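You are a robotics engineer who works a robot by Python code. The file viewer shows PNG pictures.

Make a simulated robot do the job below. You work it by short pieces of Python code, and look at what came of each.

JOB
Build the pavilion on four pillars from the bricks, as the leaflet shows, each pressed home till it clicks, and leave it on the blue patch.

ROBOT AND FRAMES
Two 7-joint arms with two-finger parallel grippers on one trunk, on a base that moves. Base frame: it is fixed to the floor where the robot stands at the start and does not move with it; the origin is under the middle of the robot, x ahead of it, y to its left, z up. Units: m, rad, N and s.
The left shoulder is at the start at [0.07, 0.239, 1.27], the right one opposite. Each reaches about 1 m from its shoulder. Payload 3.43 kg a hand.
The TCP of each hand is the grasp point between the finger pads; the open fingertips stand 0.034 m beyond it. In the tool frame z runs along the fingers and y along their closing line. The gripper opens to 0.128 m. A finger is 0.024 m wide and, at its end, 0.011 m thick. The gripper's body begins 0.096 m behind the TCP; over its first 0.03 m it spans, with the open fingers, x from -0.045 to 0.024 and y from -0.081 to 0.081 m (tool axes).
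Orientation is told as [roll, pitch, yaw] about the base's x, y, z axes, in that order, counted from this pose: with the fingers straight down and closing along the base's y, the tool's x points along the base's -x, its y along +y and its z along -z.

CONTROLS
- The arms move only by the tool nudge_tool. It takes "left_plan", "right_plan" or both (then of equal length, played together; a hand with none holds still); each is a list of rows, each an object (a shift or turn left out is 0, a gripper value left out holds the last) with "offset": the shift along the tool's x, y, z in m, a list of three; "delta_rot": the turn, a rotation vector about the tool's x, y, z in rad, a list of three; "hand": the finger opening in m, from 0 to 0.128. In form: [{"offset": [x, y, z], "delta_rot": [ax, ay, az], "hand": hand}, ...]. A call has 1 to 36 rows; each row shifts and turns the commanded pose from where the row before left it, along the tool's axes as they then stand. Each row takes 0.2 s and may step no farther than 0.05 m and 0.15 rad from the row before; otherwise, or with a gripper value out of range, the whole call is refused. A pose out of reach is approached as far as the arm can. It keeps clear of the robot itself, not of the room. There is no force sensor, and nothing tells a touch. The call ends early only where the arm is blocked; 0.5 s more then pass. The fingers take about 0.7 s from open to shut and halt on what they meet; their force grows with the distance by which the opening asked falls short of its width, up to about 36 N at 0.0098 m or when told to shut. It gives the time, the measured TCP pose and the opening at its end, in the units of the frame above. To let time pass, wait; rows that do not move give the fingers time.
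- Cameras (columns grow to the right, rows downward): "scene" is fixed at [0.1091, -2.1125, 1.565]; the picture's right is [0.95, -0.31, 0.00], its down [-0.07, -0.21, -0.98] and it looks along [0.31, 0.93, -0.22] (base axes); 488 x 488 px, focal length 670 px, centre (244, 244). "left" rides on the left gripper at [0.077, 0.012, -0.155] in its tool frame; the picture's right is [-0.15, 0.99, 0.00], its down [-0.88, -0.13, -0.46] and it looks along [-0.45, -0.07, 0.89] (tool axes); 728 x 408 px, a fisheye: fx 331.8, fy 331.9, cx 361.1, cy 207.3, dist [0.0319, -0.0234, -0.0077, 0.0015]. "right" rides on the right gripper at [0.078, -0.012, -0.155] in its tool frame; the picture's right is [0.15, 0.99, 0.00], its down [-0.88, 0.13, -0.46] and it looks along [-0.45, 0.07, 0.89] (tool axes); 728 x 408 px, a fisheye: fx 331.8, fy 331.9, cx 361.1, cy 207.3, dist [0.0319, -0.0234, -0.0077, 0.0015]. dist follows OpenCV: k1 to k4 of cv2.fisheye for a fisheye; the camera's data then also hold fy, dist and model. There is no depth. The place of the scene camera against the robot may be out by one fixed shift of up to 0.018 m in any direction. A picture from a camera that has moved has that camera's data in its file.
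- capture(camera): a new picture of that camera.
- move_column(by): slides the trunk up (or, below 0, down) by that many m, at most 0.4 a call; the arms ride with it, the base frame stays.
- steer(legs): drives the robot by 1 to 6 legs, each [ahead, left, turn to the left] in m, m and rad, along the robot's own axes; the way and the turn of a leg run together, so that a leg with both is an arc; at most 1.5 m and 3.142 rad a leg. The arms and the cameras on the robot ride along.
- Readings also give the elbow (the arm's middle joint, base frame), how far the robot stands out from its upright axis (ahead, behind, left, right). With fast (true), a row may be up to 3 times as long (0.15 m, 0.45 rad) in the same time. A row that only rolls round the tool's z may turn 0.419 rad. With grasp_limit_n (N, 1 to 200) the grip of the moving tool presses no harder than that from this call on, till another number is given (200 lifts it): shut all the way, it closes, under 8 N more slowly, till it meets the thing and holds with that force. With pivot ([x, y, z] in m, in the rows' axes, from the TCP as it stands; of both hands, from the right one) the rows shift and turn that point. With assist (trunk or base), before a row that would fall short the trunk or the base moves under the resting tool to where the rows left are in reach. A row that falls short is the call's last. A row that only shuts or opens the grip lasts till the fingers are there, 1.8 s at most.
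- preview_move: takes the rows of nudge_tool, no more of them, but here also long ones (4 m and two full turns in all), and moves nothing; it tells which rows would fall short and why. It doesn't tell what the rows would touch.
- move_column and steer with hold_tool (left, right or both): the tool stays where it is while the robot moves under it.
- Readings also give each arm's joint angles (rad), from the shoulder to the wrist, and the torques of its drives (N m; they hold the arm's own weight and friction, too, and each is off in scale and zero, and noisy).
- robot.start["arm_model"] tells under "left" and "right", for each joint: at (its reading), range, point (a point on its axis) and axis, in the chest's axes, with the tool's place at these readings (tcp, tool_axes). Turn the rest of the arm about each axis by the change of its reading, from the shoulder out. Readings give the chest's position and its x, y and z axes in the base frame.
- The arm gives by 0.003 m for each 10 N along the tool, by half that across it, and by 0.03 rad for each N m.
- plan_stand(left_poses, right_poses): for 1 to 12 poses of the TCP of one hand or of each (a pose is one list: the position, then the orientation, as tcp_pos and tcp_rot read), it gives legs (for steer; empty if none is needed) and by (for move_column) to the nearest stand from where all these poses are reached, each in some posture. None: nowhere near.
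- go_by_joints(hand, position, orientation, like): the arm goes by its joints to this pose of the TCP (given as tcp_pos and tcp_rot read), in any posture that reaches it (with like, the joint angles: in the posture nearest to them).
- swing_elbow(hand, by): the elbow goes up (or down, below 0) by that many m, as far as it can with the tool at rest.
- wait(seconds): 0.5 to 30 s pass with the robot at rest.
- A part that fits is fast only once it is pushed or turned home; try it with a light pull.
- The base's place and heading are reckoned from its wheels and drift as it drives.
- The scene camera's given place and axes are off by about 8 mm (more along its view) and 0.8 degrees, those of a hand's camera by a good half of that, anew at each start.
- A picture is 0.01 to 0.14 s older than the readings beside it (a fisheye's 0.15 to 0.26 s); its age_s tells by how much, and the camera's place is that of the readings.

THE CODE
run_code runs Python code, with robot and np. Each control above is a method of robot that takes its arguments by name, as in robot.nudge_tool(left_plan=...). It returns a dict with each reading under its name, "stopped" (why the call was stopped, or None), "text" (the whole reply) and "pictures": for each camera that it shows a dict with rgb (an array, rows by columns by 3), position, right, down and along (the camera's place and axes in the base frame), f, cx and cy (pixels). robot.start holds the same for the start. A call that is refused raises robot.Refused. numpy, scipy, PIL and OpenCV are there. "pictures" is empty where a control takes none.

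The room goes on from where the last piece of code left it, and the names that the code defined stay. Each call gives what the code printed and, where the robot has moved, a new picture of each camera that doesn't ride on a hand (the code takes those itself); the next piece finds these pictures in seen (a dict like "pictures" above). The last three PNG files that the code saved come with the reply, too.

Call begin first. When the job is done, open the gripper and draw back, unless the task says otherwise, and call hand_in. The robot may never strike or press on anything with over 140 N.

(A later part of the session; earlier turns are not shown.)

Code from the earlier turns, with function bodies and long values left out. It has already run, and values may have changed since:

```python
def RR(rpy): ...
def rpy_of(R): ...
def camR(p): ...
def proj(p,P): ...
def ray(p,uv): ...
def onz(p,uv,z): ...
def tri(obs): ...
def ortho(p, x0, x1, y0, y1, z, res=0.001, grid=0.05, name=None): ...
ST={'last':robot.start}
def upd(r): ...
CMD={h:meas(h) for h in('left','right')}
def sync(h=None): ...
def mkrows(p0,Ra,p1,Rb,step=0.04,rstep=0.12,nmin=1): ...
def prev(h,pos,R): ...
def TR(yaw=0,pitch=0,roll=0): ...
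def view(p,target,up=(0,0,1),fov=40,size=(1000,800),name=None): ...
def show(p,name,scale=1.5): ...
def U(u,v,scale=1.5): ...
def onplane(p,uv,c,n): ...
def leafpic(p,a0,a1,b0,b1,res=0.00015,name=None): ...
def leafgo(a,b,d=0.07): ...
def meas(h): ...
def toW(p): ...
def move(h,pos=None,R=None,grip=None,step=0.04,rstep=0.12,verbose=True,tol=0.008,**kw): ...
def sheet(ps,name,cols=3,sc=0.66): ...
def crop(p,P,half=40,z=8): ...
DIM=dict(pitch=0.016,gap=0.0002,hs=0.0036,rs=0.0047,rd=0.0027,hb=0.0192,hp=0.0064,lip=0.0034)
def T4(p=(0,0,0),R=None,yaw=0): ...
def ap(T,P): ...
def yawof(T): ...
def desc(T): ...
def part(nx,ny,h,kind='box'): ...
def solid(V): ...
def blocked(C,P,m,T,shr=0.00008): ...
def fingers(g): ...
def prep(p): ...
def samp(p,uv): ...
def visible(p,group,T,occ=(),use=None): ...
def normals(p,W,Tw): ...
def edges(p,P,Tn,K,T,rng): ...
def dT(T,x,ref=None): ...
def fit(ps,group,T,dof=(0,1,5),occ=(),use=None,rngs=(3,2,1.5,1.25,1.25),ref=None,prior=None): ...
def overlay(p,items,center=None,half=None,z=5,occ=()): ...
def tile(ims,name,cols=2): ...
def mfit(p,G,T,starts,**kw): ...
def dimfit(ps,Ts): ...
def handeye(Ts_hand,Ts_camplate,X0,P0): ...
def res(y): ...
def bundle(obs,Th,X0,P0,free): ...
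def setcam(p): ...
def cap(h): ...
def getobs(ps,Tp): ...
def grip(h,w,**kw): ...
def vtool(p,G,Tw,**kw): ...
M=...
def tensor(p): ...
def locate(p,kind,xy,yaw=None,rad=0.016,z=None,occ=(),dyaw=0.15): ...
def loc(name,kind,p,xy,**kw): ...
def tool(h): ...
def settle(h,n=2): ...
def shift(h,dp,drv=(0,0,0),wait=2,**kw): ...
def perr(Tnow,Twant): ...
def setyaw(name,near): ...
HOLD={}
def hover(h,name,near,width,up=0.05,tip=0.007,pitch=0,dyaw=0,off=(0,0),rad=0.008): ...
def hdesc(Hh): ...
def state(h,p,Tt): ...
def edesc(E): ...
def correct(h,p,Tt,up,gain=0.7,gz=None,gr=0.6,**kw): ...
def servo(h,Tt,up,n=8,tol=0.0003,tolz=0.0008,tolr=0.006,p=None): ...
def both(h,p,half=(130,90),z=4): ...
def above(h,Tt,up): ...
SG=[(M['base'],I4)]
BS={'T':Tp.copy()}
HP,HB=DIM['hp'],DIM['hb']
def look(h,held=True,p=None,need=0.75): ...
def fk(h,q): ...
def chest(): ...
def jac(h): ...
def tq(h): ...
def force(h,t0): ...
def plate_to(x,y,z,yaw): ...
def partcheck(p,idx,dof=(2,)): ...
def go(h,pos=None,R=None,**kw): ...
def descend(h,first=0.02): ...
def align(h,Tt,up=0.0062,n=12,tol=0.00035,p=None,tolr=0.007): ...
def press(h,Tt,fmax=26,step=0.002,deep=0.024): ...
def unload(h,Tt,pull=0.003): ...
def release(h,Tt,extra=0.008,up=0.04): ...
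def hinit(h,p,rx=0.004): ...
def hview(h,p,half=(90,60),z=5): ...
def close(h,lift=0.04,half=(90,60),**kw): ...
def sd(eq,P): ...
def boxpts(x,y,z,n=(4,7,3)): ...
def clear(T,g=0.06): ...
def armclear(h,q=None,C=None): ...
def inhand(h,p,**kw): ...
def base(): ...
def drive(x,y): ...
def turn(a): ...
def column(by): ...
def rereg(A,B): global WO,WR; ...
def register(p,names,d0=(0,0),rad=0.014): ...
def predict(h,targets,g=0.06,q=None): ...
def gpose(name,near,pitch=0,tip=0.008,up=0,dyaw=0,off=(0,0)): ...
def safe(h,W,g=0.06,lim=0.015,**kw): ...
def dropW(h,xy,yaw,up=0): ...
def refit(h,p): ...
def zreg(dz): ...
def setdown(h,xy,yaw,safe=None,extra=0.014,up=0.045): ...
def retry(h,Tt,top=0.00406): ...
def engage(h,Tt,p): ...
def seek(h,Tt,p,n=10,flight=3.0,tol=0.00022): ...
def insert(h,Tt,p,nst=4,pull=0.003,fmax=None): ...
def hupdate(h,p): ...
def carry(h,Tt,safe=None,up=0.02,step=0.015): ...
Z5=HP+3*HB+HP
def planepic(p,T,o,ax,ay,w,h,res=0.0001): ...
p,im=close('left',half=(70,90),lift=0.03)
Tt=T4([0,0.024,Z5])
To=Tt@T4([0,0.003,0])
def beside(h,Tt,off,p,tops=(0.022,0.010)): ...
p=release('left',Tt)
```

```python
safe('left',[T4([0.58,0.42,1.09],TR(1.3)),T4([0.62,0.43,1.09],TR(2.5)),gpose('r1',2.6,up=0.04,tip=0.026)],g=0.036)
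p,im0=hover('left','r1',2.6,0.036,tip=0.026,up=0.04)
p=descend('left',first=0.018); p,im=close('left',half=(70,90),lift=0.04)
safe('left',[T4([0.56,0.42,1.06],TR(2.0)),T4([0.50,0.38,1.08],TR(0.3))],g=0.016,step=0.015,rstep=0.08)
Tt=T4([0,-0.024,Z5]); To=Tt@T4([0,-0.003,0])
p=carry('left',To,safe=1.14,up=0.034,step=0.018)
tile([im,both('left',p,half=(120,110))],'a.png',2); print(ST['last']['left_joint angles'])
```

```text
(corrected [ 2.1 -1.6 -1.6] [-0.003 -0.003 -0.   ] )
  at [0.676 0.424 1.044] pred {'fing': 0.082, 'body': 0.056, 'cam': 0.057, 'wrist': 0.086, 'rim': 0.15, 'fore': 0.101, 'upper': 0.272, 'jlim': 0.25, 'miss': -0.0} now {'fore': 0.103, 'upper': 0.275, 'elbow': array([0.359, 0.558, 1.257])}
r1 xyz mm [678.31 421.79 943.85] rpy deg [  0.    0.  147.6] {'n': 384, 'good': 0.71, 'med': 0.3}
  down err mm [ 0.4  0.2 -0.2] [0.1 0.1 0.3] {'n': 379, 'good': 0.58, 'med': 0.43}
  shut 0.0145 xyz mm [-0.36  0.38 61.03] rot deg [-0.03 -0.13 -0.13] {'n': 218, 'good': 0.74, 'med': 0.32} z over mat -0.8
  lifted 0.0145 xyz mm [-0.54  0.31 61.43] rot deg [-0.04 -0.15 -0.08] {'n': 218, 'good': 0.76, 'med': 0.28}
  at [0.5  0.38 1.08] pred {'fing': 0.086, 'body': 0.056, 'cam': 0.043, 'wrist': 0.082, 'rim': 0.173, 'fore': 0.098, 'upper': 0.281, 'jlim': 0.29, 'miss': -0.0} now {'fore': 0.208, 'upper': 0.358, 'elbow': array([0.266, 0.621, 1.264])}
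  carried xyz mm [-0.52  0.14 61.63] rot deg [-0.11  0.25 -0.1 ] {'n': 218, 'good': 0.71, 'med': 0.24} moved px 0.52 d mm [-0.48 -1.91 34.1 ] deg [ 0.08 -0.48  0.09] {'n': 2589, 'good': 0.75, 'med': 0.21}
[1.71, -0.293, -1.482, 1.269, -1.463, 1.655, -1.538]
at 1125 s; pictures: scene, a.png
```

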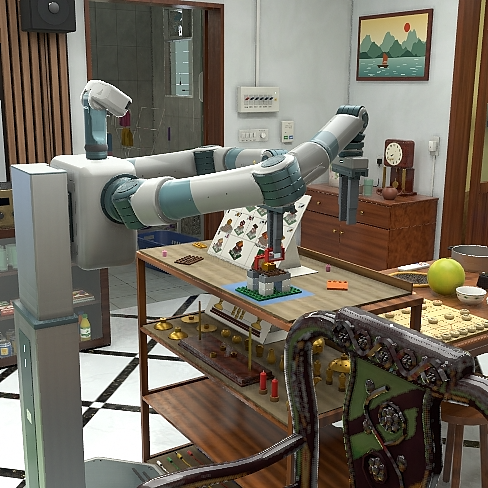

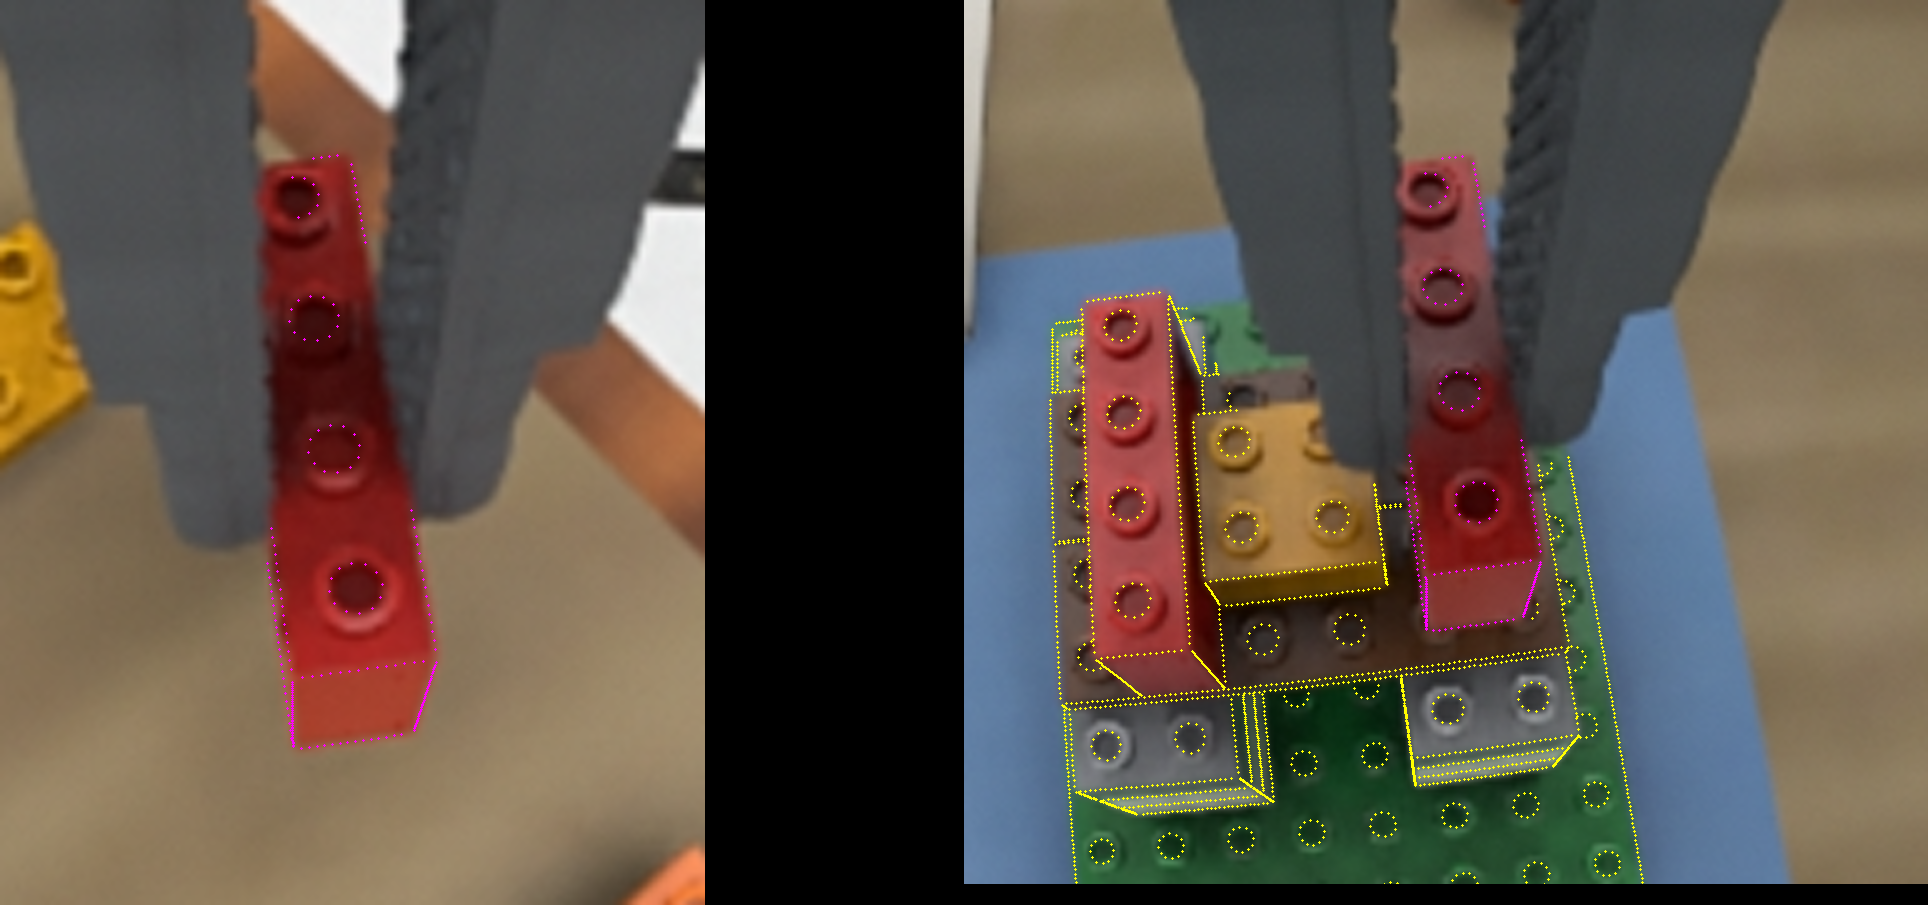

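```python
hupdate('left',p)
p=beside('left',Tt,(0,-1),p)
p=insert('left',Tt,p,nst=4,pull=0.002); p=release('left',Tt); print([(edesc(a),b) for a,b in[partcheck(p,len(SG)-1,(2,4))]]); show(p,'l.png')
```

```text
in hand now xyz mm [-0.47  0.12 61.59] rot deg [-0.16  0.3  -0.12] {'n': 218, 'good': 0.71, 'med': 0.24}
   d mm [ 0.39 -3.16 24.72] deg [-0.03  0.01  0.03] 0.73
   d mm [ 0.2  -2.4  11.06] deg [-0.05  0.03  0.1 ] 0.73
  aligned 3 d mm [0.05 0.07 6.09] deg [0.01 0.03 0.07] {'n': 2292, 'good': 0.74, 'med': 0.23}
  cmd 4.1 d mm [ 0.05 -0.39  4.58] deg [ 0.09 -0.01  0.09] F [ 0.3  0.3 -0.5] 0.73
  cmd 2.6 d mm [-0.01 -0.12  3.61] deg [0.17 0.04 0.02] F [-0.6 -0.5  1.7] 0.75
  cmd 1.1 d mm [ 0.01 -0.05  3.05] deg [-0.18 -0.02 -0.08] F [ 0.7 -2.1  4.6] 0.73
  cmd -0.9 d mm [-0.13 -0.1   2.68] deg [-0.38  0.14 -0.06] F [ 0.5 -1.8  7.7] 0.73 slip [ 0.2 -0.1 -0.1] 0.87
  cmd -2.9 d mm [-0.15 -0.06  1.32] deg [-0.17  0.25  0.02] F [ 0.3 -1.4  8.3] 0.72 slip [ 0.2 -0.  -0.2] 0.87
  cmd -4.9 d mm [-0.04 -0.12  0.11] deg [-0.17 -0.14  0.08] F [ 0.6 -0.2 10.7] 0.73 slip [ 0. -0. -0.] 0.9
  cmd -6.9 d mm [-0.06 -0.09  0.09] deg [-0.14 -0.09  0.06] F [ 0.9 -1.3 16.5] 0.73 slip [ 0.1 -0.  -0.1] 0.89
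  cmd -8.9 d mm [-0.06 -0.12  0.11] deg [-0.17 -0.14  0.11] F [ 1.6  0.4 21.3] 0.75 slip [ 0.  -0.1 -0.1] 0.89
  cmd -10.9 d mm [-0.06 -0.08 -0.03] deg [-0.14 -0.03  0.09] F [ 0.6 -0.9 25.4] 0.74 slip [ 0.1 -0.  -0.1] 0.87
  unloaded d mm [-0.02 -0.09  0.06] deg [ 0.09 -0.11 -0.03] plate z 0.9432
  pulled   d mm [-0.03 -0.07  0.09] deg [ 0.38 -0.12 -0.04] plate z 0.9453 [ 0.2  0.1 -2. ]
  placed dz mm -0.2 {'n': 304, 'good': 0.76, 'med': 0.26} xyz mm [ 500.08 -231.11  942.49] rpy deg [-0.01  0.16  1.  ] {'n': 2861, 'good': 0.72, 'med': 0.25}
[('d mm [ 0.    0.   -0.26] deg [-0.    0.04 -0.  ]', {'n': 303, 'good': 0.77, 'med': 0.26})]
at 1141 s; pictures: scene, l.png
```

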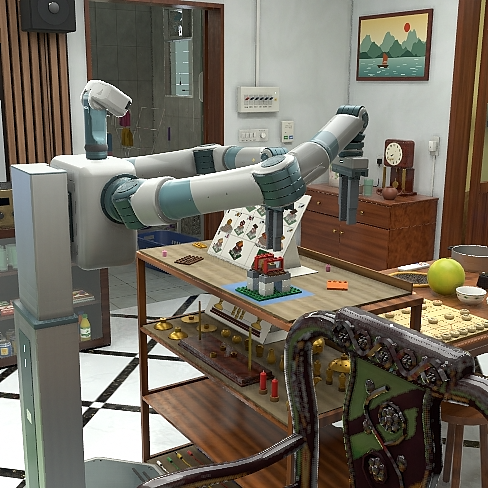

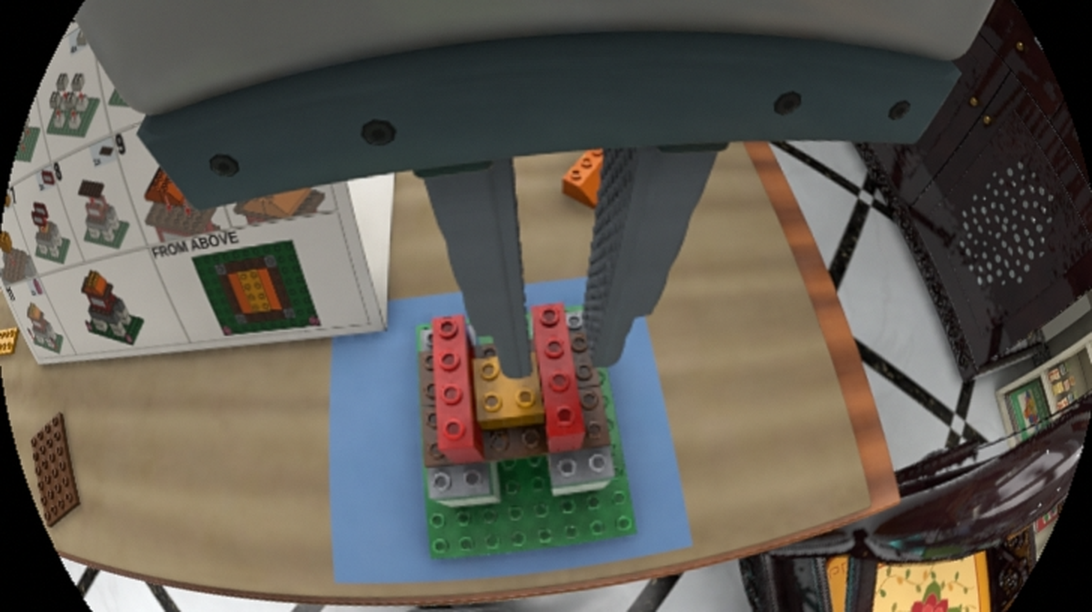

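```python
safe('left',[T4([0.48,-0.1,1.14],TR(0)),T4([0.47,0.21,1.08],TR(0.5))],g=0.08,grip=0.08)
p,im0=hover('left','pr',0.5,0.08,tip=0.0)
p=descend('left'); p,im=close('left',half=(100,110),lift=0.01)
Z8=Z5+2*HB; Tt=T4([0,0,Z8])
p=carry('left',Tt,safe=1.115,up=0.015)
p=align('left',Tt,p=p,up=0.0065,tolr=0.005); tile([im,both('left',p,half=(130,130))],'a.png',2)
```

```text
at [0.47 0.21 1.08] pred {'fing': 0.11, 'body': 0.135, 'cam': 0.233, 'wrist': 0.187, 'rim': 0.352, 'fore': 0.198, 'upper': 0.193, 'jlim': 0.16, 'miss': -0.0} now {'fore': 0.239, 'upper': 0.268, 'elbow': array([0.381, 0.536, 1.282])}
pr xyz mm [467.97 216.87 943.85] rpy deg [ 0.    0.   28.63] {'n': 662, 'good': 0.71, 'med': 0.26}
  down err mm [ 0.3  0.3 -1. ] [ 0.   0.1 -0.1] {'n': 647, 'good': 0.76, 'med': 0.25, 'dz': np.float64(0.6)}
  shut 0.0626 xyz mm [-0.43  0.15 35.31] rot deg [ 0.06  0.13 -0.02] {'n': 581, 'good': 0.77, 'med': 0.24} z over mat -0.0
  lifted 0.0626 xyz mm [-0.33  0.16 35.16] rot deg [0.06 0.16 0.  ] {'n': 581, 'good': 0.71, 'med': 0.24}
  carried xyz mm [-0.31  0.24 35.11] rot deg [-0.07  0.14  0.03] {'n': 580, 'good': 0.81, 'med': 0.24} moved px 0.21 d mm [-0.17  0.55 13.47] deg [-0.2  -0.54 -0.24] {'n': 1523, 'good': 0.72, 'med': 0.21}
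  aligned 2 d mm [-0.12  0.05  6.31] deg [ 0.18 -0.05  0.21] {'n': 1390, 'good': 0.71, 'med': 0.2}
at 1169 s; pictures: scene
```

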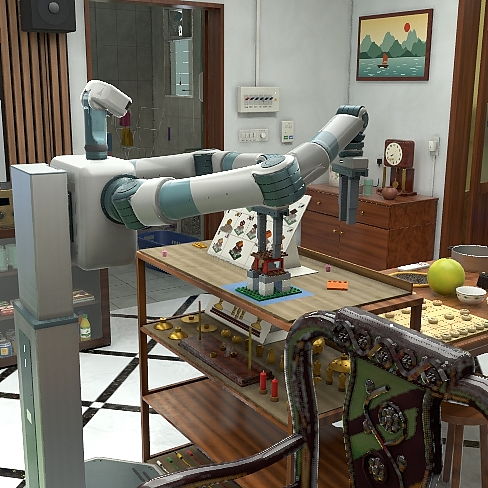

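```python
tile([both('left',p,half=(130,130))],'b.png',1); print(desc(p['TS']))
```

```text
xyz mm [ 500.08 -231.56  942.73] rpy deg [-0.09  0.26  1.05]
at 1169 s; pictures: b.png
```

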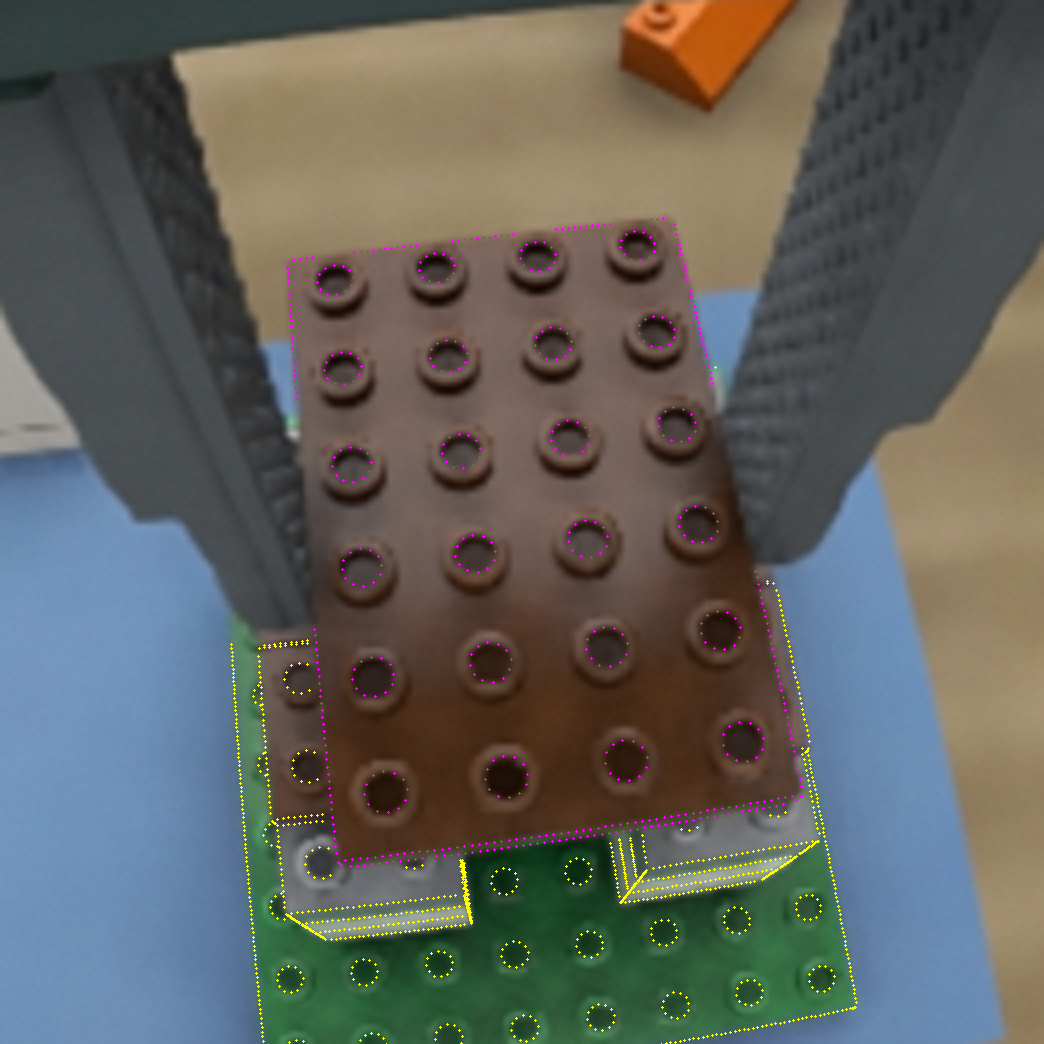

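```python
p=insert('left',Tt,p,nst=8,pull=0.002)
```

```text
cmd 4.3 d mm [-0.13 -0.62  4.28] deg [ 0.18 -0.09  0.22] F [ 0.  -0.3 -0.7] 0.72
  cmd 2.8 d mm [-0.17  0.18  3.72] deg [0.35 0.16 0.17] F [ 0.7 -0.8  2.4] 0.7
  cmd 1.3 d mm [-0.2   0.34  3.35] deg [ 0.08 -0.11 -0.05] F [-0.  -1.8  6. ] 0.7
  seek 2.7 d mm [-0.17  0.31  3.2 ] deg [ 0.01 -0.1  -0.04] F [ 0.9 -0.5  1.7] 0.73
  seek 2.1 d mm [-0.13  0.29  3.23] deg [ 0.02 -0.04 -0.04] F [-1.  -0.5  3.9] 0.72
  seek 2.5 d mm [-0.16  0.26  3.17] deg [ 0.07 -0.02 -0.02] F [-0.2  0.8  1.4] 0.71
  seek 1.7 d mm [-0.11  0.24  3.15] deg [ 0.08  0.02 -0.01] F [-0.3  1.7  3.7] 0.7
  cmd -0.8 d mm [-0.23  0.29  3.34] deg [ 0.01 -0.08 -0.01] F [-0.5  1.6  9.1] 0.7 slip [ 0.   0.1 -0.1] 0.81
  cmd -3.3 d mm [-0.3   0.31  3.13] deg [ 0.02 -0.22 -0.03] F [-0.   1.7 14.5] 0.71 slip [ 0.1  0.1 -0.1] 0.79
  cmd -5.8 d mm [-0.22  0.31  2.35] deg [-0.03 -0.34 -0.01] F [ 1.   0.3 15. ] 0.73 slip [ 0.1  0.1 -0.2] 0.81
  cmd -8.3 d mm [-0.38  0.37  0.36] deg [-0.16 -0.34 -0.03] F [ 1.2  0.5 19. ] 0.73 slip [ 0.1  0.1 -0.1] 0.8
  cmd -10.8 d mm [-0.29  0.25  0.2 ] deg [-0.08 -0.14 -0.04] F [ 0.2  2.3 23.6] 0.71 slip [ 0.1  0.1 -0.1] 0.8
  cmd -13.3 d mm [-0.36  0.36  0.29] deg [-0.15 -0.18 -0.06] F [ 1.6  1.6 32.1] 0.72 slip [ 0.1  0.1 -0.1] 0.82
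  unloaded d mm [-0.22  0.18 -0.  ] deg [ 0.03 -0.28 -0.06] plate z 0.9431
  pulled   d mm [-0.21  0.24  0.06] deg [-0.   -0.28 -0.06] plate z 0.946 [ 0.9 -0.2 -2.9]
at 1181 s; pictures: scene
```

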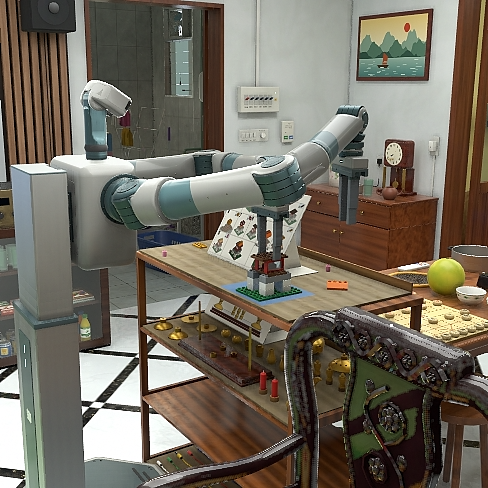

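```python
p=release('left',Tt); print([(edesc(a),b) for a,b in[partcheck(p,len(SG)-1,(2,3,4))]])
safe('left',[T4([0.48,-0.1,1.15],TR(0)),T4([0.50,0.36,1.12],TR(0.8))],g=0.08)
safe('right',[T4([0.62,-0.42,1.14],TR(-1.3)),T4([0.69,-0.34,1.08],TR(-2.28)),gpose('s1',-2.28,up=0.05,tip=0.002)],g=0.082,grip=0.082)
p,im0=hover('right','s1',-2.28,0.082,tip=0.002,up=0.045); print(clear(gpose('s1',-2.28,tip=0.002),0.082))
p=descend('right'); p,im=close('right',half=(100,60),lift=0.03)
safe('right',[T4([0.66,-0.37,1.06],TR(-2.0)),T4([0.62,-0.37,1.13],TR(-0.3))],g=0.064,step=0.015,rstep=0.08)
Z9=Z8+HP; Tt=T4([0.016,0,Z9])
p=carry('right',Tt,safe=1.13,up=0.015)
p=align('right',Tt,p=p,up=0.0062,tolr=0.005); tile([im,both('right',p,half=(125,110))],'a.png',1)
```

```text
placed dz mm -0.03 {'n': 660, 'good': 0.8, 'med': 0.25} xyz mm [ 500.61 -233.15  944.88] rpy deg [-0.12  0.07  1.29] {'n': 2354, 'good': 0.72, 'med': 0.23}
[('d mm [-0.   -0.   -0.02] deg [-0.2  -0.03  0.  ]', {'n': 660, 'good': 0.79, 'med': 0.25})]
  at [0.5  0.36 1.12] pred {'fing': 0.092, 'body': 0.115, 'cam': 0.213, 'wrist': 0.176, 'rim': 0.307, 'fore': 0.199, 'upper': 0.194, 'jlim': 0.21, 'miss': -0.0} now {'fore': 0.227, 'upper': 0.352, 'elbow': array([0.282, 0.612, 1.28 ])}
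  at [ 0.703 -0.319  1.03 ] pred {'fing': 0.127, 'body': 0.102, 'cam': 0.083, 'wrist': 0.121, 'rim': 0.113, 'fore': 0.138, 'upper': 0.277, 'jlim': 0.11, 'miss': -0.0} now {'fore': 0.14, 'upper': 0.283, 'elbow': array([ 0.41 , -0.495,  1.305])}
s1 xyz mm [ 701.46 -318.91  943.85] rpy deg [   0.      0.   -131.28] {'n': 398, 'good': 0.73, 'med': 0.23}
{'fing': 0.127, 'body': 0.102, 'cam': 0.083, 'wrist': 0.121, 'rim': 0.115}
  down err mm [ 0.2 -0.7  0.3] [ 0.2 -0.1 -0.4] {'n': 398, 'good': 0.68, 'med': 0.28}
  shut 0.0624 xyz mm [-0.72 -0.26 35.99] rot deg [-0.24 -0.26 -0.26] {'n': 328, 'good': 0.67, 'med': 0.21} z over mat 0.1
  lifted 0.0624 xyz mm [-0.87 -0.23 36.49] rot deg [-0.24  0.37 -0.21] {'n': 328, 'good': 0.66, 'med': 0.32}
  at [ 0.62 -0.37  1.13] pred {'fing': 0.141, 'body': 0.111, 'cam': 0.087, 'wrist': 0.128, 'rim': 0.131, 'fore': 0.144, 'upper': 0.29, 'jlim': 0.35, 'miss': -0.0} now {'fore': 0.191, 'upper': 0.353, 'elbow': array([ 0.338, -0.564,  1.33 ])}
  carried xyz mm [-0.73 -0.18 36.42] rot deg [-0.18  0.52 -0.44] {'n': 328, 'good': 0.78, 'med': 0.21} moved px 0.25 d mm [-0.08 -1.64 14.61] deg [ 0.16 -0.28  0.13] {'n': 2003, 'good': 0.68, 'med': 0.27}
  aligned 2 d mm [ 0.3  -0.22  5.87] deg [-0.1  -0.03  0.15] {'n': 1997, 'good': 0.67, 'med': 0.28}
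at 1220 s; pictures: scene, a.png
```

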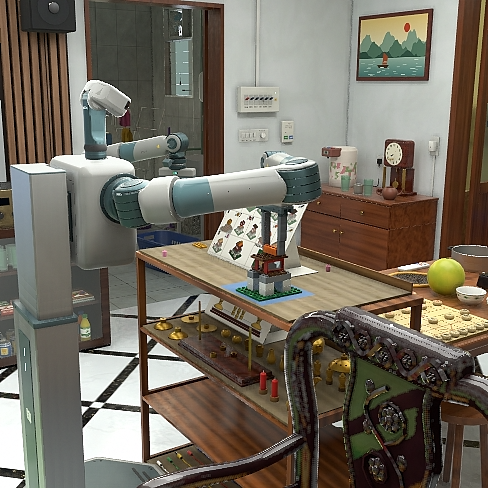

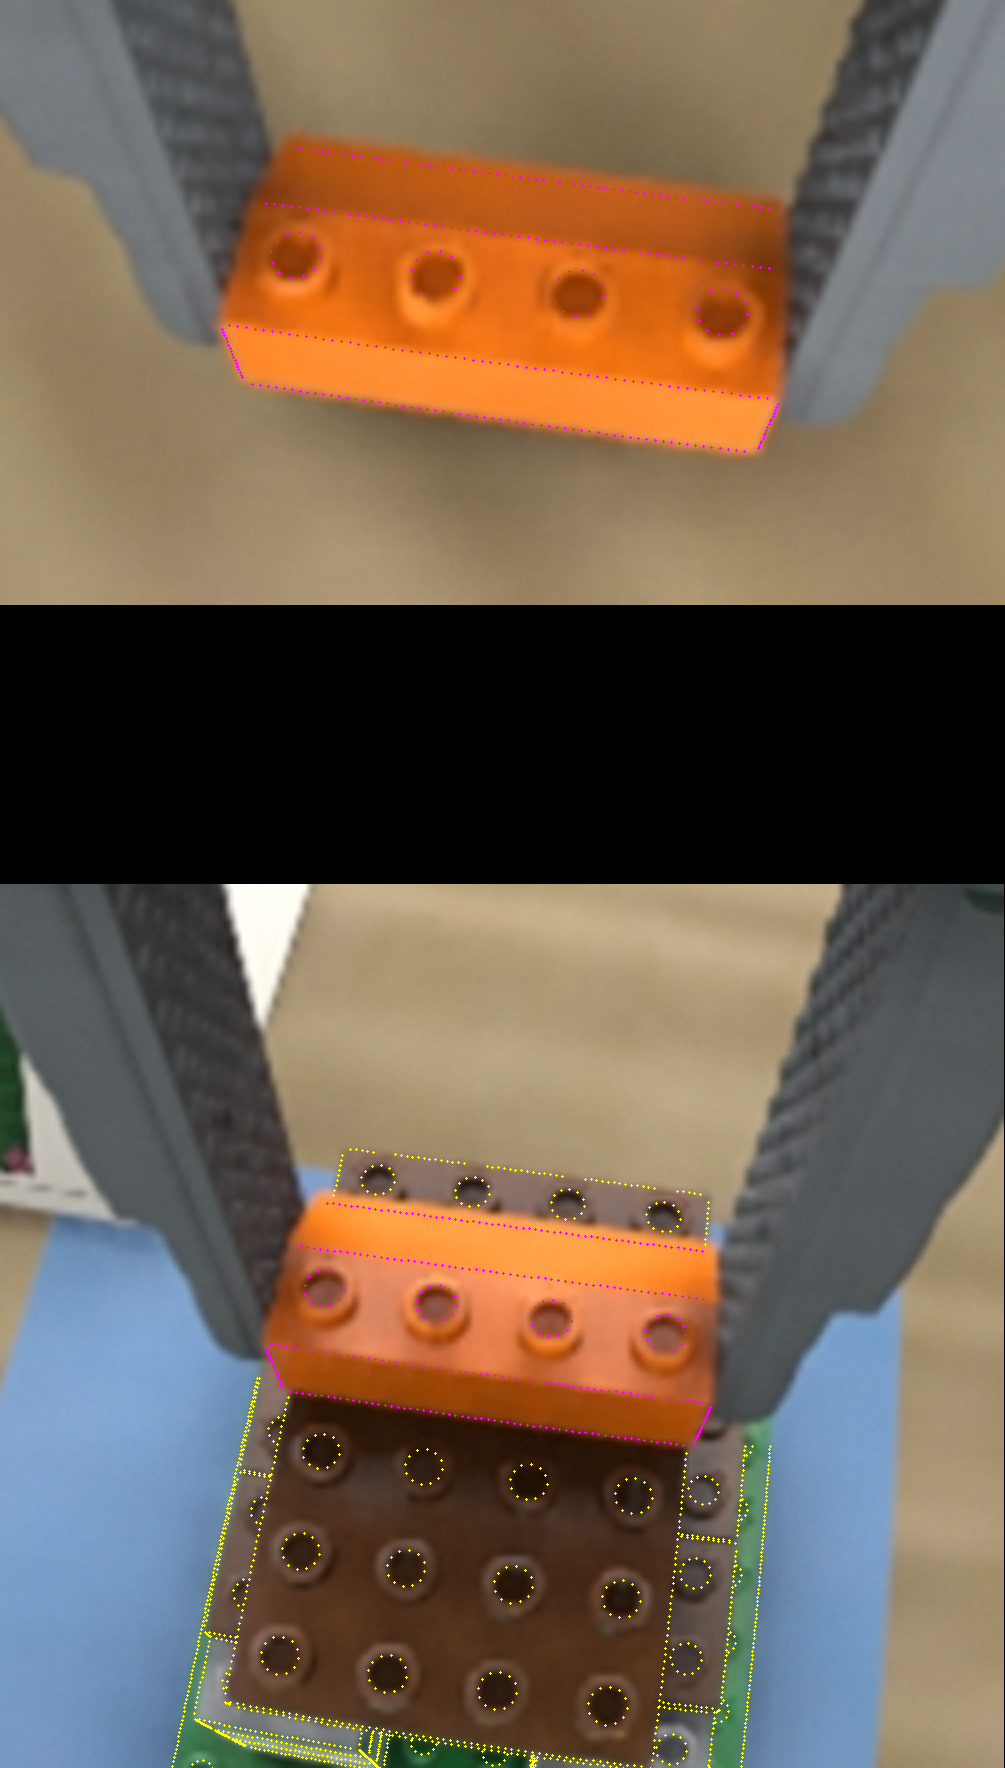

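```python
H=HOLD['right']; best=None
for lip in(0.0048,0.0055,0.006,0.0064,0.007):
    DIM['lip']=lip; M['slope']=part(2,4,DIM['hb'],'slope'); r_=[inhand('right',q) for q in(H['pic'],p)]; print(lip,[(hdesc(a),b) for a,b in r_])
    sc=sum(b['good']-b['med'] for a,b in r_)
    if best is None or sc>best[0]: best=(sc,lip)
DIM['lip']=best[1]; M['slope']=part(2,4,DIM['hb'],'slope'); hupdate('right',p)
p=align('right',Tt,p=p,up=0.0062,tolr=0.005)
p=insert('right',Tt,p,nst=8,pull=0.002)
```

```text
0.0048 [('xyz mm [-1.4  -0.21 36.05] rot deg [-0.13 -1.19 -0.22]', {'n': 328, 'good': 0.58, 'med': 0.46}), ('xyz mm [-1.66 -0.15 36.07] rot deg [-0.18 -2.05 -0.3 ]', {'n': 328, 'good': 0.69, 'med': 0.32})]
0.0055 [('xyz mm [-1.11 -0.21 36.07] rot deg [-0.13 -0.5  -0.26]', {'n': 328, 'good': 0.7, 'med': 0.42}), ('xyz mm [-1.26 -0.17 35.97] rot deg [-0.19 -1.25 -0.32]', {'n': 328, 'good': 0.72, 'med': 0.34})]
0.006 [('xyz mm [-0.98 -0.21 36.18] rot deg [-0.13 -0.05 -0.27]', {'n': 328, 'good': 0.79, 'med': 0.35}), ('xyz mm [-1.1  -0.17 36.05] rot deg [-0.2  -0.8  -0.34]', {'n': 328, 'good': 0.8, 'med': 0.29})]
0.0064 [('xyz mm [-0.89 -0.21 36.31] rot deg [-0.14  0.3  -0.28]', {'n': 328, 'good': 0.83, 'med': 0.31}), ('xyz mm [-1.   -0.18 36.14] rot deg [-0.2  -0.47 -0.36]', {'n': 328, 'good': 0.87, 'med': 0.24})]
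0.007 [('xyz mm [-0.78 -0.21 36.56] rot deg [-0.14  0.82 -0.29]', {'n': 328, 'good': 0.86, 'med': 0.25}), ('xyz mm [-0.88 -0.17 36.35] rot deg [-0.2   0.01 -0.37]', {'n': 328, 'good': 0.95, 'med': 0.21})]
  in hand now xyz mm [-0.81 -0.2  36.17] rot deg [-0.24  0.01 -0.42] {'n': 328, 'good': 0.95, 'med': 0.21}
  aligned 3 d mm [0.02 0.1  5.5 ] deg [-0.03  0.17 -0.01] {'n': 1974, 'good': 0.68, 'med': 0.28}
  cmd 3.5 d mm [0.05 0.07 5.22] deg [-0.01  0.12 -0.04] F [-0.2 -1.   1.7] 0.68
  cmd 2.0 d mm [-0.03  0.4   3.81] deg [-0.05  0.1  -0.03] F [ 1.4 -1.   2.5] 0.69
  cmd 0.5 d mm [ 0.33 -0.08  3.3 ] deg [-0.08  0.09 -0.03] F [-1.3 -0.4  4.8] 0.69
  seek 1.3 d mm [ 0.3  -0.07  3.27] deg [-0.04  0.07 -0.02] F [1.9 0.1 4.3] 0.7
  seek 1.9 d mm [ 0.3  -0.08  3.27] deg [-0.03  0.01 -0.03] F [ 1.3 -0.9  2.1] 0.69
  seek 1.5 d mm [ 0.28 -0.08  3.29] deg [-0.03  0.02 -0.02] F [ 2.  -0.   2.5] 0.69
  cmd -1.0 d mm [ 0.25 -0.11  3.25] deg [-0.02  0.03 -0.07] F [ 1.2 -2.2  8. ] 0.69 slip [ 0. -0. -0.] 0.98
  cmd -3.5 d mm [ 0.22 -0.09  3.08] deg [-0.07 -0.06 -0.08] F [ 0.5 -2.7 12. ] 0.66 slip [ 0. -0. -0.] 0.96
  cmd -6.0 d mm [ 0.3  -0.1   2.83] deg [-0.11 -0.18 -0.11] F [ 0.4 -3.4 16. ] 0.68 slip [-0.  -0.  -0.1] 0.96
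  cmd -8.5 d mm [ 0.34 -0.04  2.26] deg [-0.1  -0.21 -0.07] F [-0.4 -2.6 16.5] 0.67 slip [-0.  -0.  -0.1] 0.96
  cmd -11.0 d mm [ 0.38 -0.06 -0.06] deg [-0.1  -0.48 -0.05] F [ 0.1 -3.7 21.1] 0.69 slip [-0.1 -0.  -0.1] 0.95
  cmd -13.5 d mm [ 0.39 -0.07 -0.06] deg [-0.13 -0.47 -0.05] F [ 0.  -4.4 27.6] 0.7 slip [-0.1 -0.  -0.1] 0.95
  cmd -16.0 d mm [ 0.37 -0.08 -0.1 ] deg [-0.13 -0.42 -0.04] F [-0.1 -5.4 31.3] 0.69 slip [-0.1 -0.  -0. ] 0.94
  unloaded d mm [ 0.33 -0.06 -0.15] deg [-0.11 -0.21 -0.09] plate z 0.9455
  pulled   d mm [ 0.29 -0.06 -0.13] deg [-0.12 -0.23 -0.09] plate z 0.9463 [-0.  -0.8 -2.2]
at 1234 s; pictures: scene
```

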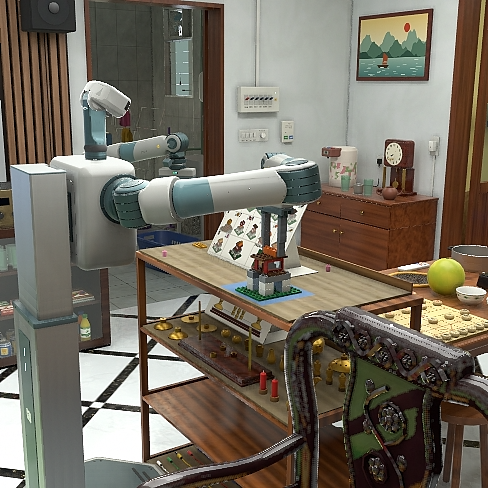

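```python
p=release('right',Tt); print([(edesc(a),b) for a,b in[partcheck(p,len(SG)-1,(2,3))]])
go('right',[0.50,-0.32,1.18],TR(0)); go('right',[0.55,-0.52,1.26],TR(-0.3))
safe('left',[T4([0.56,0.42,1.09],TR(2.0)),T4([0.62,0.43,1.07],TR(3.14)),gpose('s2',0,up=0.045,tip=0.002,dyaw=np.pi)],g=0.082,grip=0.082)
p,im0=hover('left','s2',0,0.082,tip=0.002,up=0.045,dyaw=np.pi); print(predict('left',[gpose('s2',0,tip=0.002,dyaw=np.pi)],0.082))
p=descend('left'); p,im=close('left',half=(100,60),lift=0.04); tile([im0,im],'a.png',1)
```

```text
placed dz mm 0.31 {'n': 394, 'good': 0.89, 'med': 0.24} xyz mm [ 500.01 -231.39  946.62] rpy deg [0.01 0.09 1.21] {'n': 2567, 'good': 0.71, 'med': 0.26}
[('d mm [0.   0.   0.31] deg [-0. -0. -0.]', {'n': 394, 'good': 0.89, 'med': 0.24})]
  (corrected [-0.6  0.4  3.5] [ 0.009  0.001 -0.002] )
  at [0.753 0.404 1.025] pred {'fing': 0.06, 'body': 0.038, 'cam': 0.061, 'wrist': 0.081, 'rim': 0.09, 'fore': 0.081, 'upper': 0.215, 'jlim': 0.23, 'miss': -0.0} now {'fore': 0.079, 'upper': 0.216, 'elbow': array([0.421, 0.489, 1.247])}
s2 xyz mm [758.8  400.64 943.85] rpy deg [ 0.    0.   -0.69] {'n': 370, 'good': 0.87, 'med': 0.23}
({'fing': 0.056, 'body': 0.035, 'cam': 0.087, 'wrist': 0.077, 'rim': 0.084, 'fore': 0.078, 'upper': 0.198, 'jlim': 0.4, 'miss': -0.0}, array([ 1.46,  0.67, -1.46,  0.98, -1.67,  1.56,  0.31]), array([0.429, 0.475, 1.224]))
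  down err mm [ 0.1 -0.2 -0.2] [0.1 0.2 0.1] {'n': 364, 'good': 0.85, 'med': 0.25}
  shut 0.0625 xyz mm [-0.26  0.25 36.22] rot deg [  -0.08    0.07 -179.89] {'n': 299, 'good': 0.87, 'med': 0.23} z over mat -0.2
  lifted 0.0625 xyz mm [-0.28  0.24 36.35] rot deg [  -0.09   -0.11 -179.87] {'n': 297, 'good': 0.91, 'med': 0.18}
at 1259 s; pictures: scene, a.png
```

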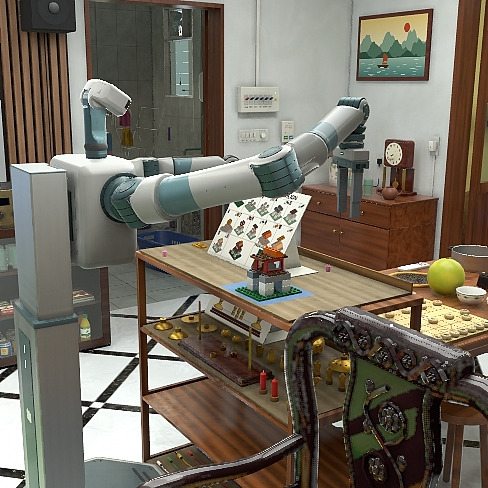

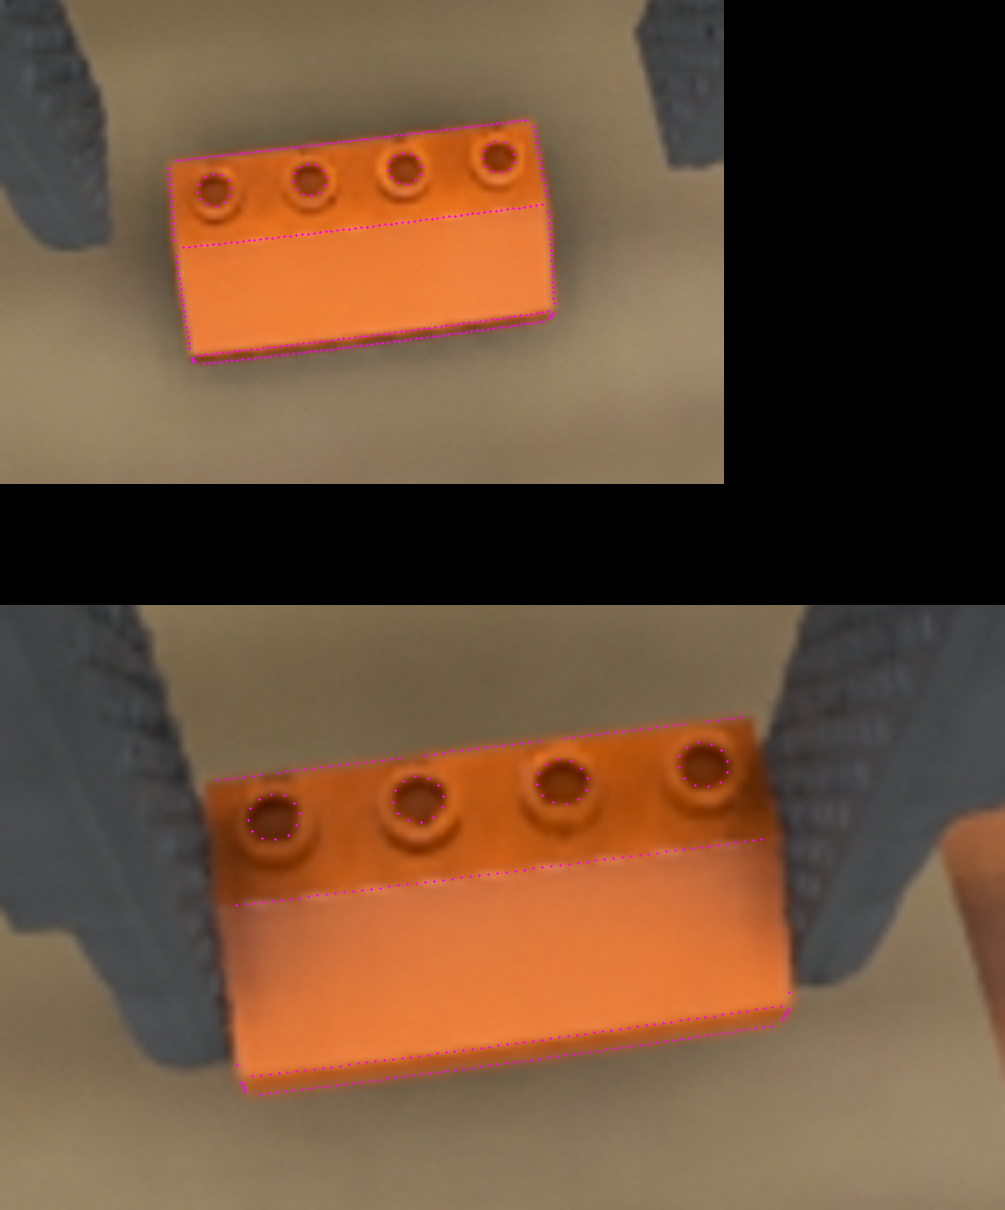

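```python
def engage(h,Tt,p):
    H=HOLD[h]; H['t0']=tq(h); H['z0']=CMD[h][0][2]-state(h,p,Tt)[2,3]
    for k in range(6):
        E=state(h,p,Tt); d=-p['TS'][:3,:3]@Tt[:3,:3]@np.r_[E[:2,3]*0.3,0]
        shift(h,np.r_[d[:2],-0.002 if k==0 else -0.0015]); p=look(h); E=state(h,p,Tt); F=force(h,H['t0'])
        print('  cmd',round((CMD[h][0][2]-H['z0'])*1000,1),edesc(E),'F',np.round(F,1),p['info']['good'])
        if F[2]>3.5 or CMD[h][0][2]-H['z0']<0.001: break
    return p,np.abs(E[:2,3]).max()<0.0007
safe('left',[T4([0.62,0.43,1.05],TR(3.1)),T4([0.54,0.41,1.08],TR(1.8)),T4([0.49,0.36,1.10],TR(0.3))],g=0.064,step=0.015,rstep=0.08)
Tt=T4([-0.016,0,Z9],yaw=np.pi); To=Tt@T4([0.003,0,0])
p=carry('left',To,safe=1.145,up=0.034,step=0.018)
p=beside('left',Tt,(1,0),p); tile([both('left',p,half=(125,110))],'a.png',1)
```

```text
at [0.49 0.36 1.1 ] pred {'fing': 0.068, 'body': 0.037, 'cam': 0.059, 'wrist': 0.079, 'rim': 0.103, 'fore': 0.08, 'upper': 0.22, 'jlim': 0.24, 'miss': -0.0} now {'fore': 0.229, 'upper': 0.353, 'elbow': array([0.276, 0.617, 1.271])}
  (corrected [1.5 0.7 3.9] [-0.008  0.004  0.006] )
  carried xyz mm [-0.08  0.3  36.38] rot deg [  -0.08   -0.46 -179.69] {'n': 298, 'good': 0.92, 'med': 0.23} moved px 0.35 d mm [-0.22 -1.86 34.74] deg [-0.1   0.01  0.09] {'n': 2041, 'good': 0.77, 'med': 0.22}
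   d mm [ 2.82  0.08 25.4 ] deg [-0.16 -0.01  0.08] 0.75
   d mm [ 2.66 -0.34 10.98] deg [-0.16 -0.04  0.1 ] 0.75
  aligned 4 d mm [-0.32  0.16  5.98] deg [-0.13 -0.04  0.07] {'n': 2088, 'good': 0.76, 'med': 0.24}
at 1288 s; pictures: scene, a.png
```

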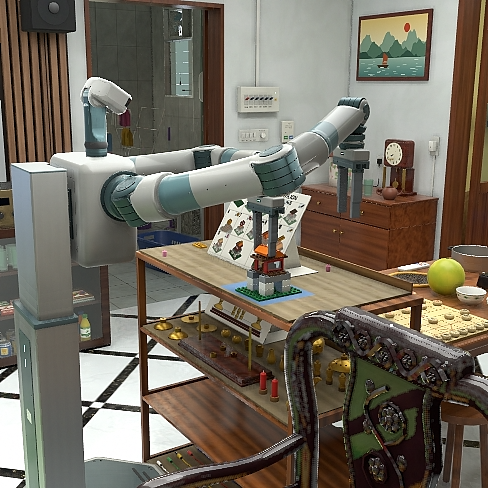

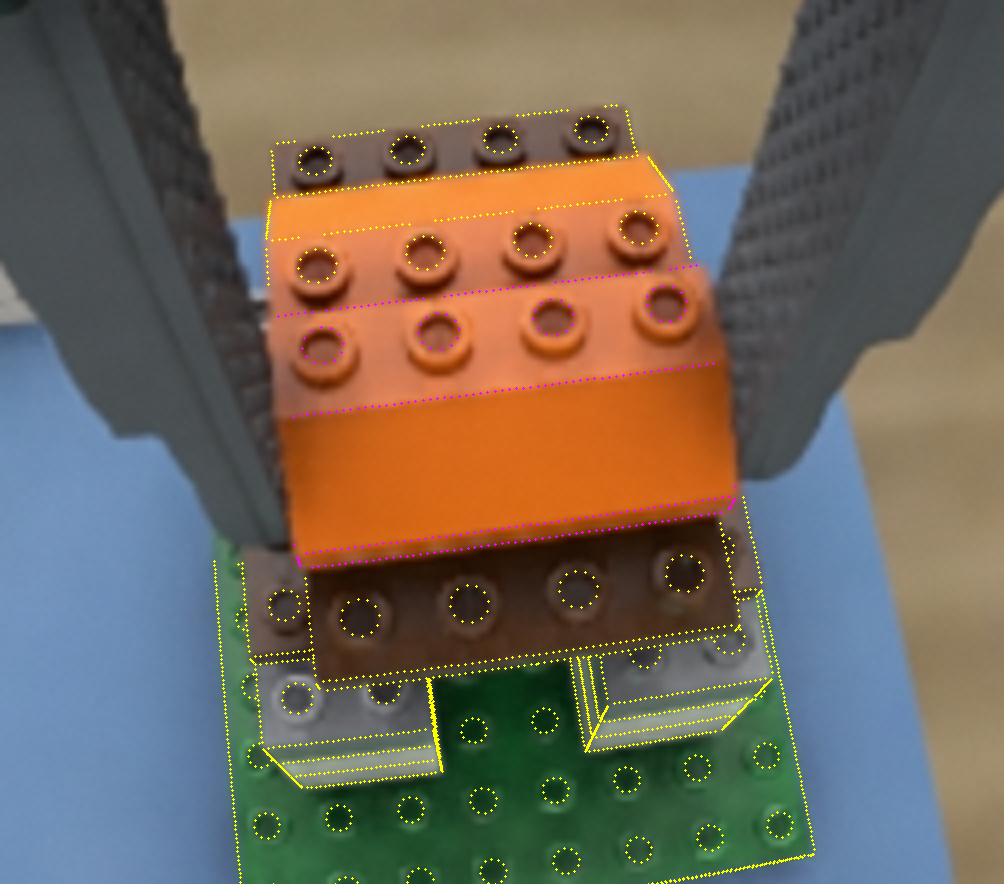

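```python
p=insert('left',Tt,p,nst=8,pull=0.002)
```

```text
cmd 4.0 d mm [0.36 0.18 5.17] deg [-0.15 -0.07  0.11] F [0.6 0.  0.9] 0.77
  cmd 2.5 d mm [-0.3   0.17  3.03] deg [-0.17 -0.08  0.12] F [ 0.3 -0.5  1.2] 0.78
  cmd 1.0 d mm [-0.43 -0.05  2.65] deg [-0.13  0.01 -0.03] F [ 1.6 -0.3  2.9] 0.75
  seek 0.9 d mm [-0.46 -0.05  2.56] deg [-0.14  0.05 -0.04] F [ 1.3 -0.3  3.3] 0.76
  seek 1.0 d mm [-0.46 -0.04  2.56] deg [-0.17  0.05 -0.04] F [ 2.1 -1.1  4.2] 0.76
  seek 1.6 d mm [-0.47 -0.06  2.51] deg [-0.12  0.06 -0.07] F [ 1.7 -0.9  3.9] 0.76
  seek 2.0 d mm [-0.47 -0.04  2.51] deg [-0.16  0.05 -0.04] F [ 1.3 -0.9  4.1] 0.76
  seek 2.5 d mm [-0.46 -0.03  2.53] deg [-0.15  0.04 -0.03] F [1.2 0.2 0.4] 0.76
  seek 1.5 d mm [-0.45 -0.03  2.53] deg [-0.16  0.03 -0.04] F [1.6 0.3 3.1] 0.77
  seek 1.6 d mm [-0.47 -0.03  2.5 ] deg [-0.16  0.05 -0.05] F [1.8 0.1 3.6] 0.77
  seek 1.8 d mm [-0.46 -0.05  2.53] deg [-0.14  0.04 -0.08] F [ 1.4 -0.5  3.7] 0.77
  seek 2.2 d mm [-0.46 -0.02  2.5 ] deg [-0.18  0.05 -0.03] F [ 0.9 -0.4  0.7] 0.76
  seek 1.2 d mm [-0.46 -0.03  2.48] deg [-0.17  0.06 -0.05] F [1.9 0.1 3.7] 0.76
  cmd -1.3 d mm [-0.19 -0.13  2.49] deg [-0.08 -0.15  0.1 ] F [1.8 0.  9.8] 0.77 slip [ 0.3  0.1 -0.1] 0.94
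  cmd -3.8 d mm [-0.16 -0.12  2.32] deg [-0.03 -0.09  0.08] F [ 2.   0.7 13.2] 0.75 slip [ 0.3  0.1 -0.1] 0.93
  cmd -6.3 d mm [-0.13 -0.1   2.17] deg [ 0.   -0.02  0.08] F [ 2.2  0.7 18.2] 0.79 slip [ 0.3  0.1 -0.2] 0.92
  cmd -8.8 d mm [-0.18 -0.09  1.02] deg [ 0.07 -0.07  0.11] F [ 3.1 -0.3 20.2] 0.76 slip [ 0.3  0.1 -0.1] 0.89
  cmd -11.3 d mm [-0.22 -0.04 -0.98] deg [ 0.05 -0.47  0.11] F [ 2.7  0.7 25. ] 0.78 slip [0.2 0.  0.3] 0.93
  cmd -13.8 d mm [-0.21 -0.04 -1.17] deg [-0.22 -0.6   0.12] F [ 2.7  1.4 28.4] 0.76 slip [0.2 0.  0.3] 0.94
  unloaded d mm [-0.41 -0.04 -0.9 ] deg [-0.35 -0.04 -0.04] plate z 0.9434
  pulled   d mm [-0.43 -0.04 -0.92] deg [-0.36 -0.03 -0.05] plate z 0.9473 [ 0.5 -0.2 -1.5]
at 1305 s; pictures: scene
```

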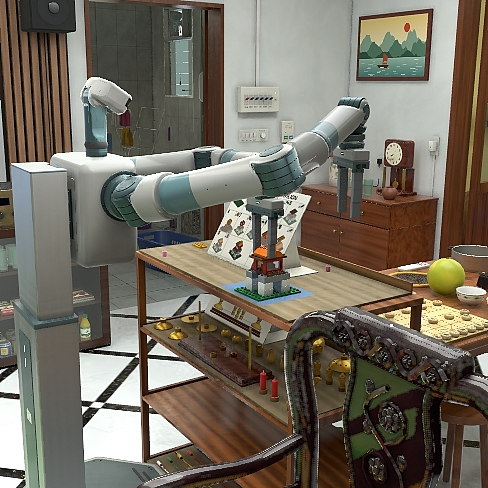

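```python
import inspect
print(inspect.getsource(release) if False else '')
show(p,'l.png')
print(BS['T'])
```

```text
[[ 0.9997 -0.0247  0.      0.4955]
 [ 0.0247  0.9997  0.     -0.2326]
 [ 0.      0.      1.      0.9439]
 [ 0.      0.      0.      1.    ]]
at 1305 s; pictures: l.png
```

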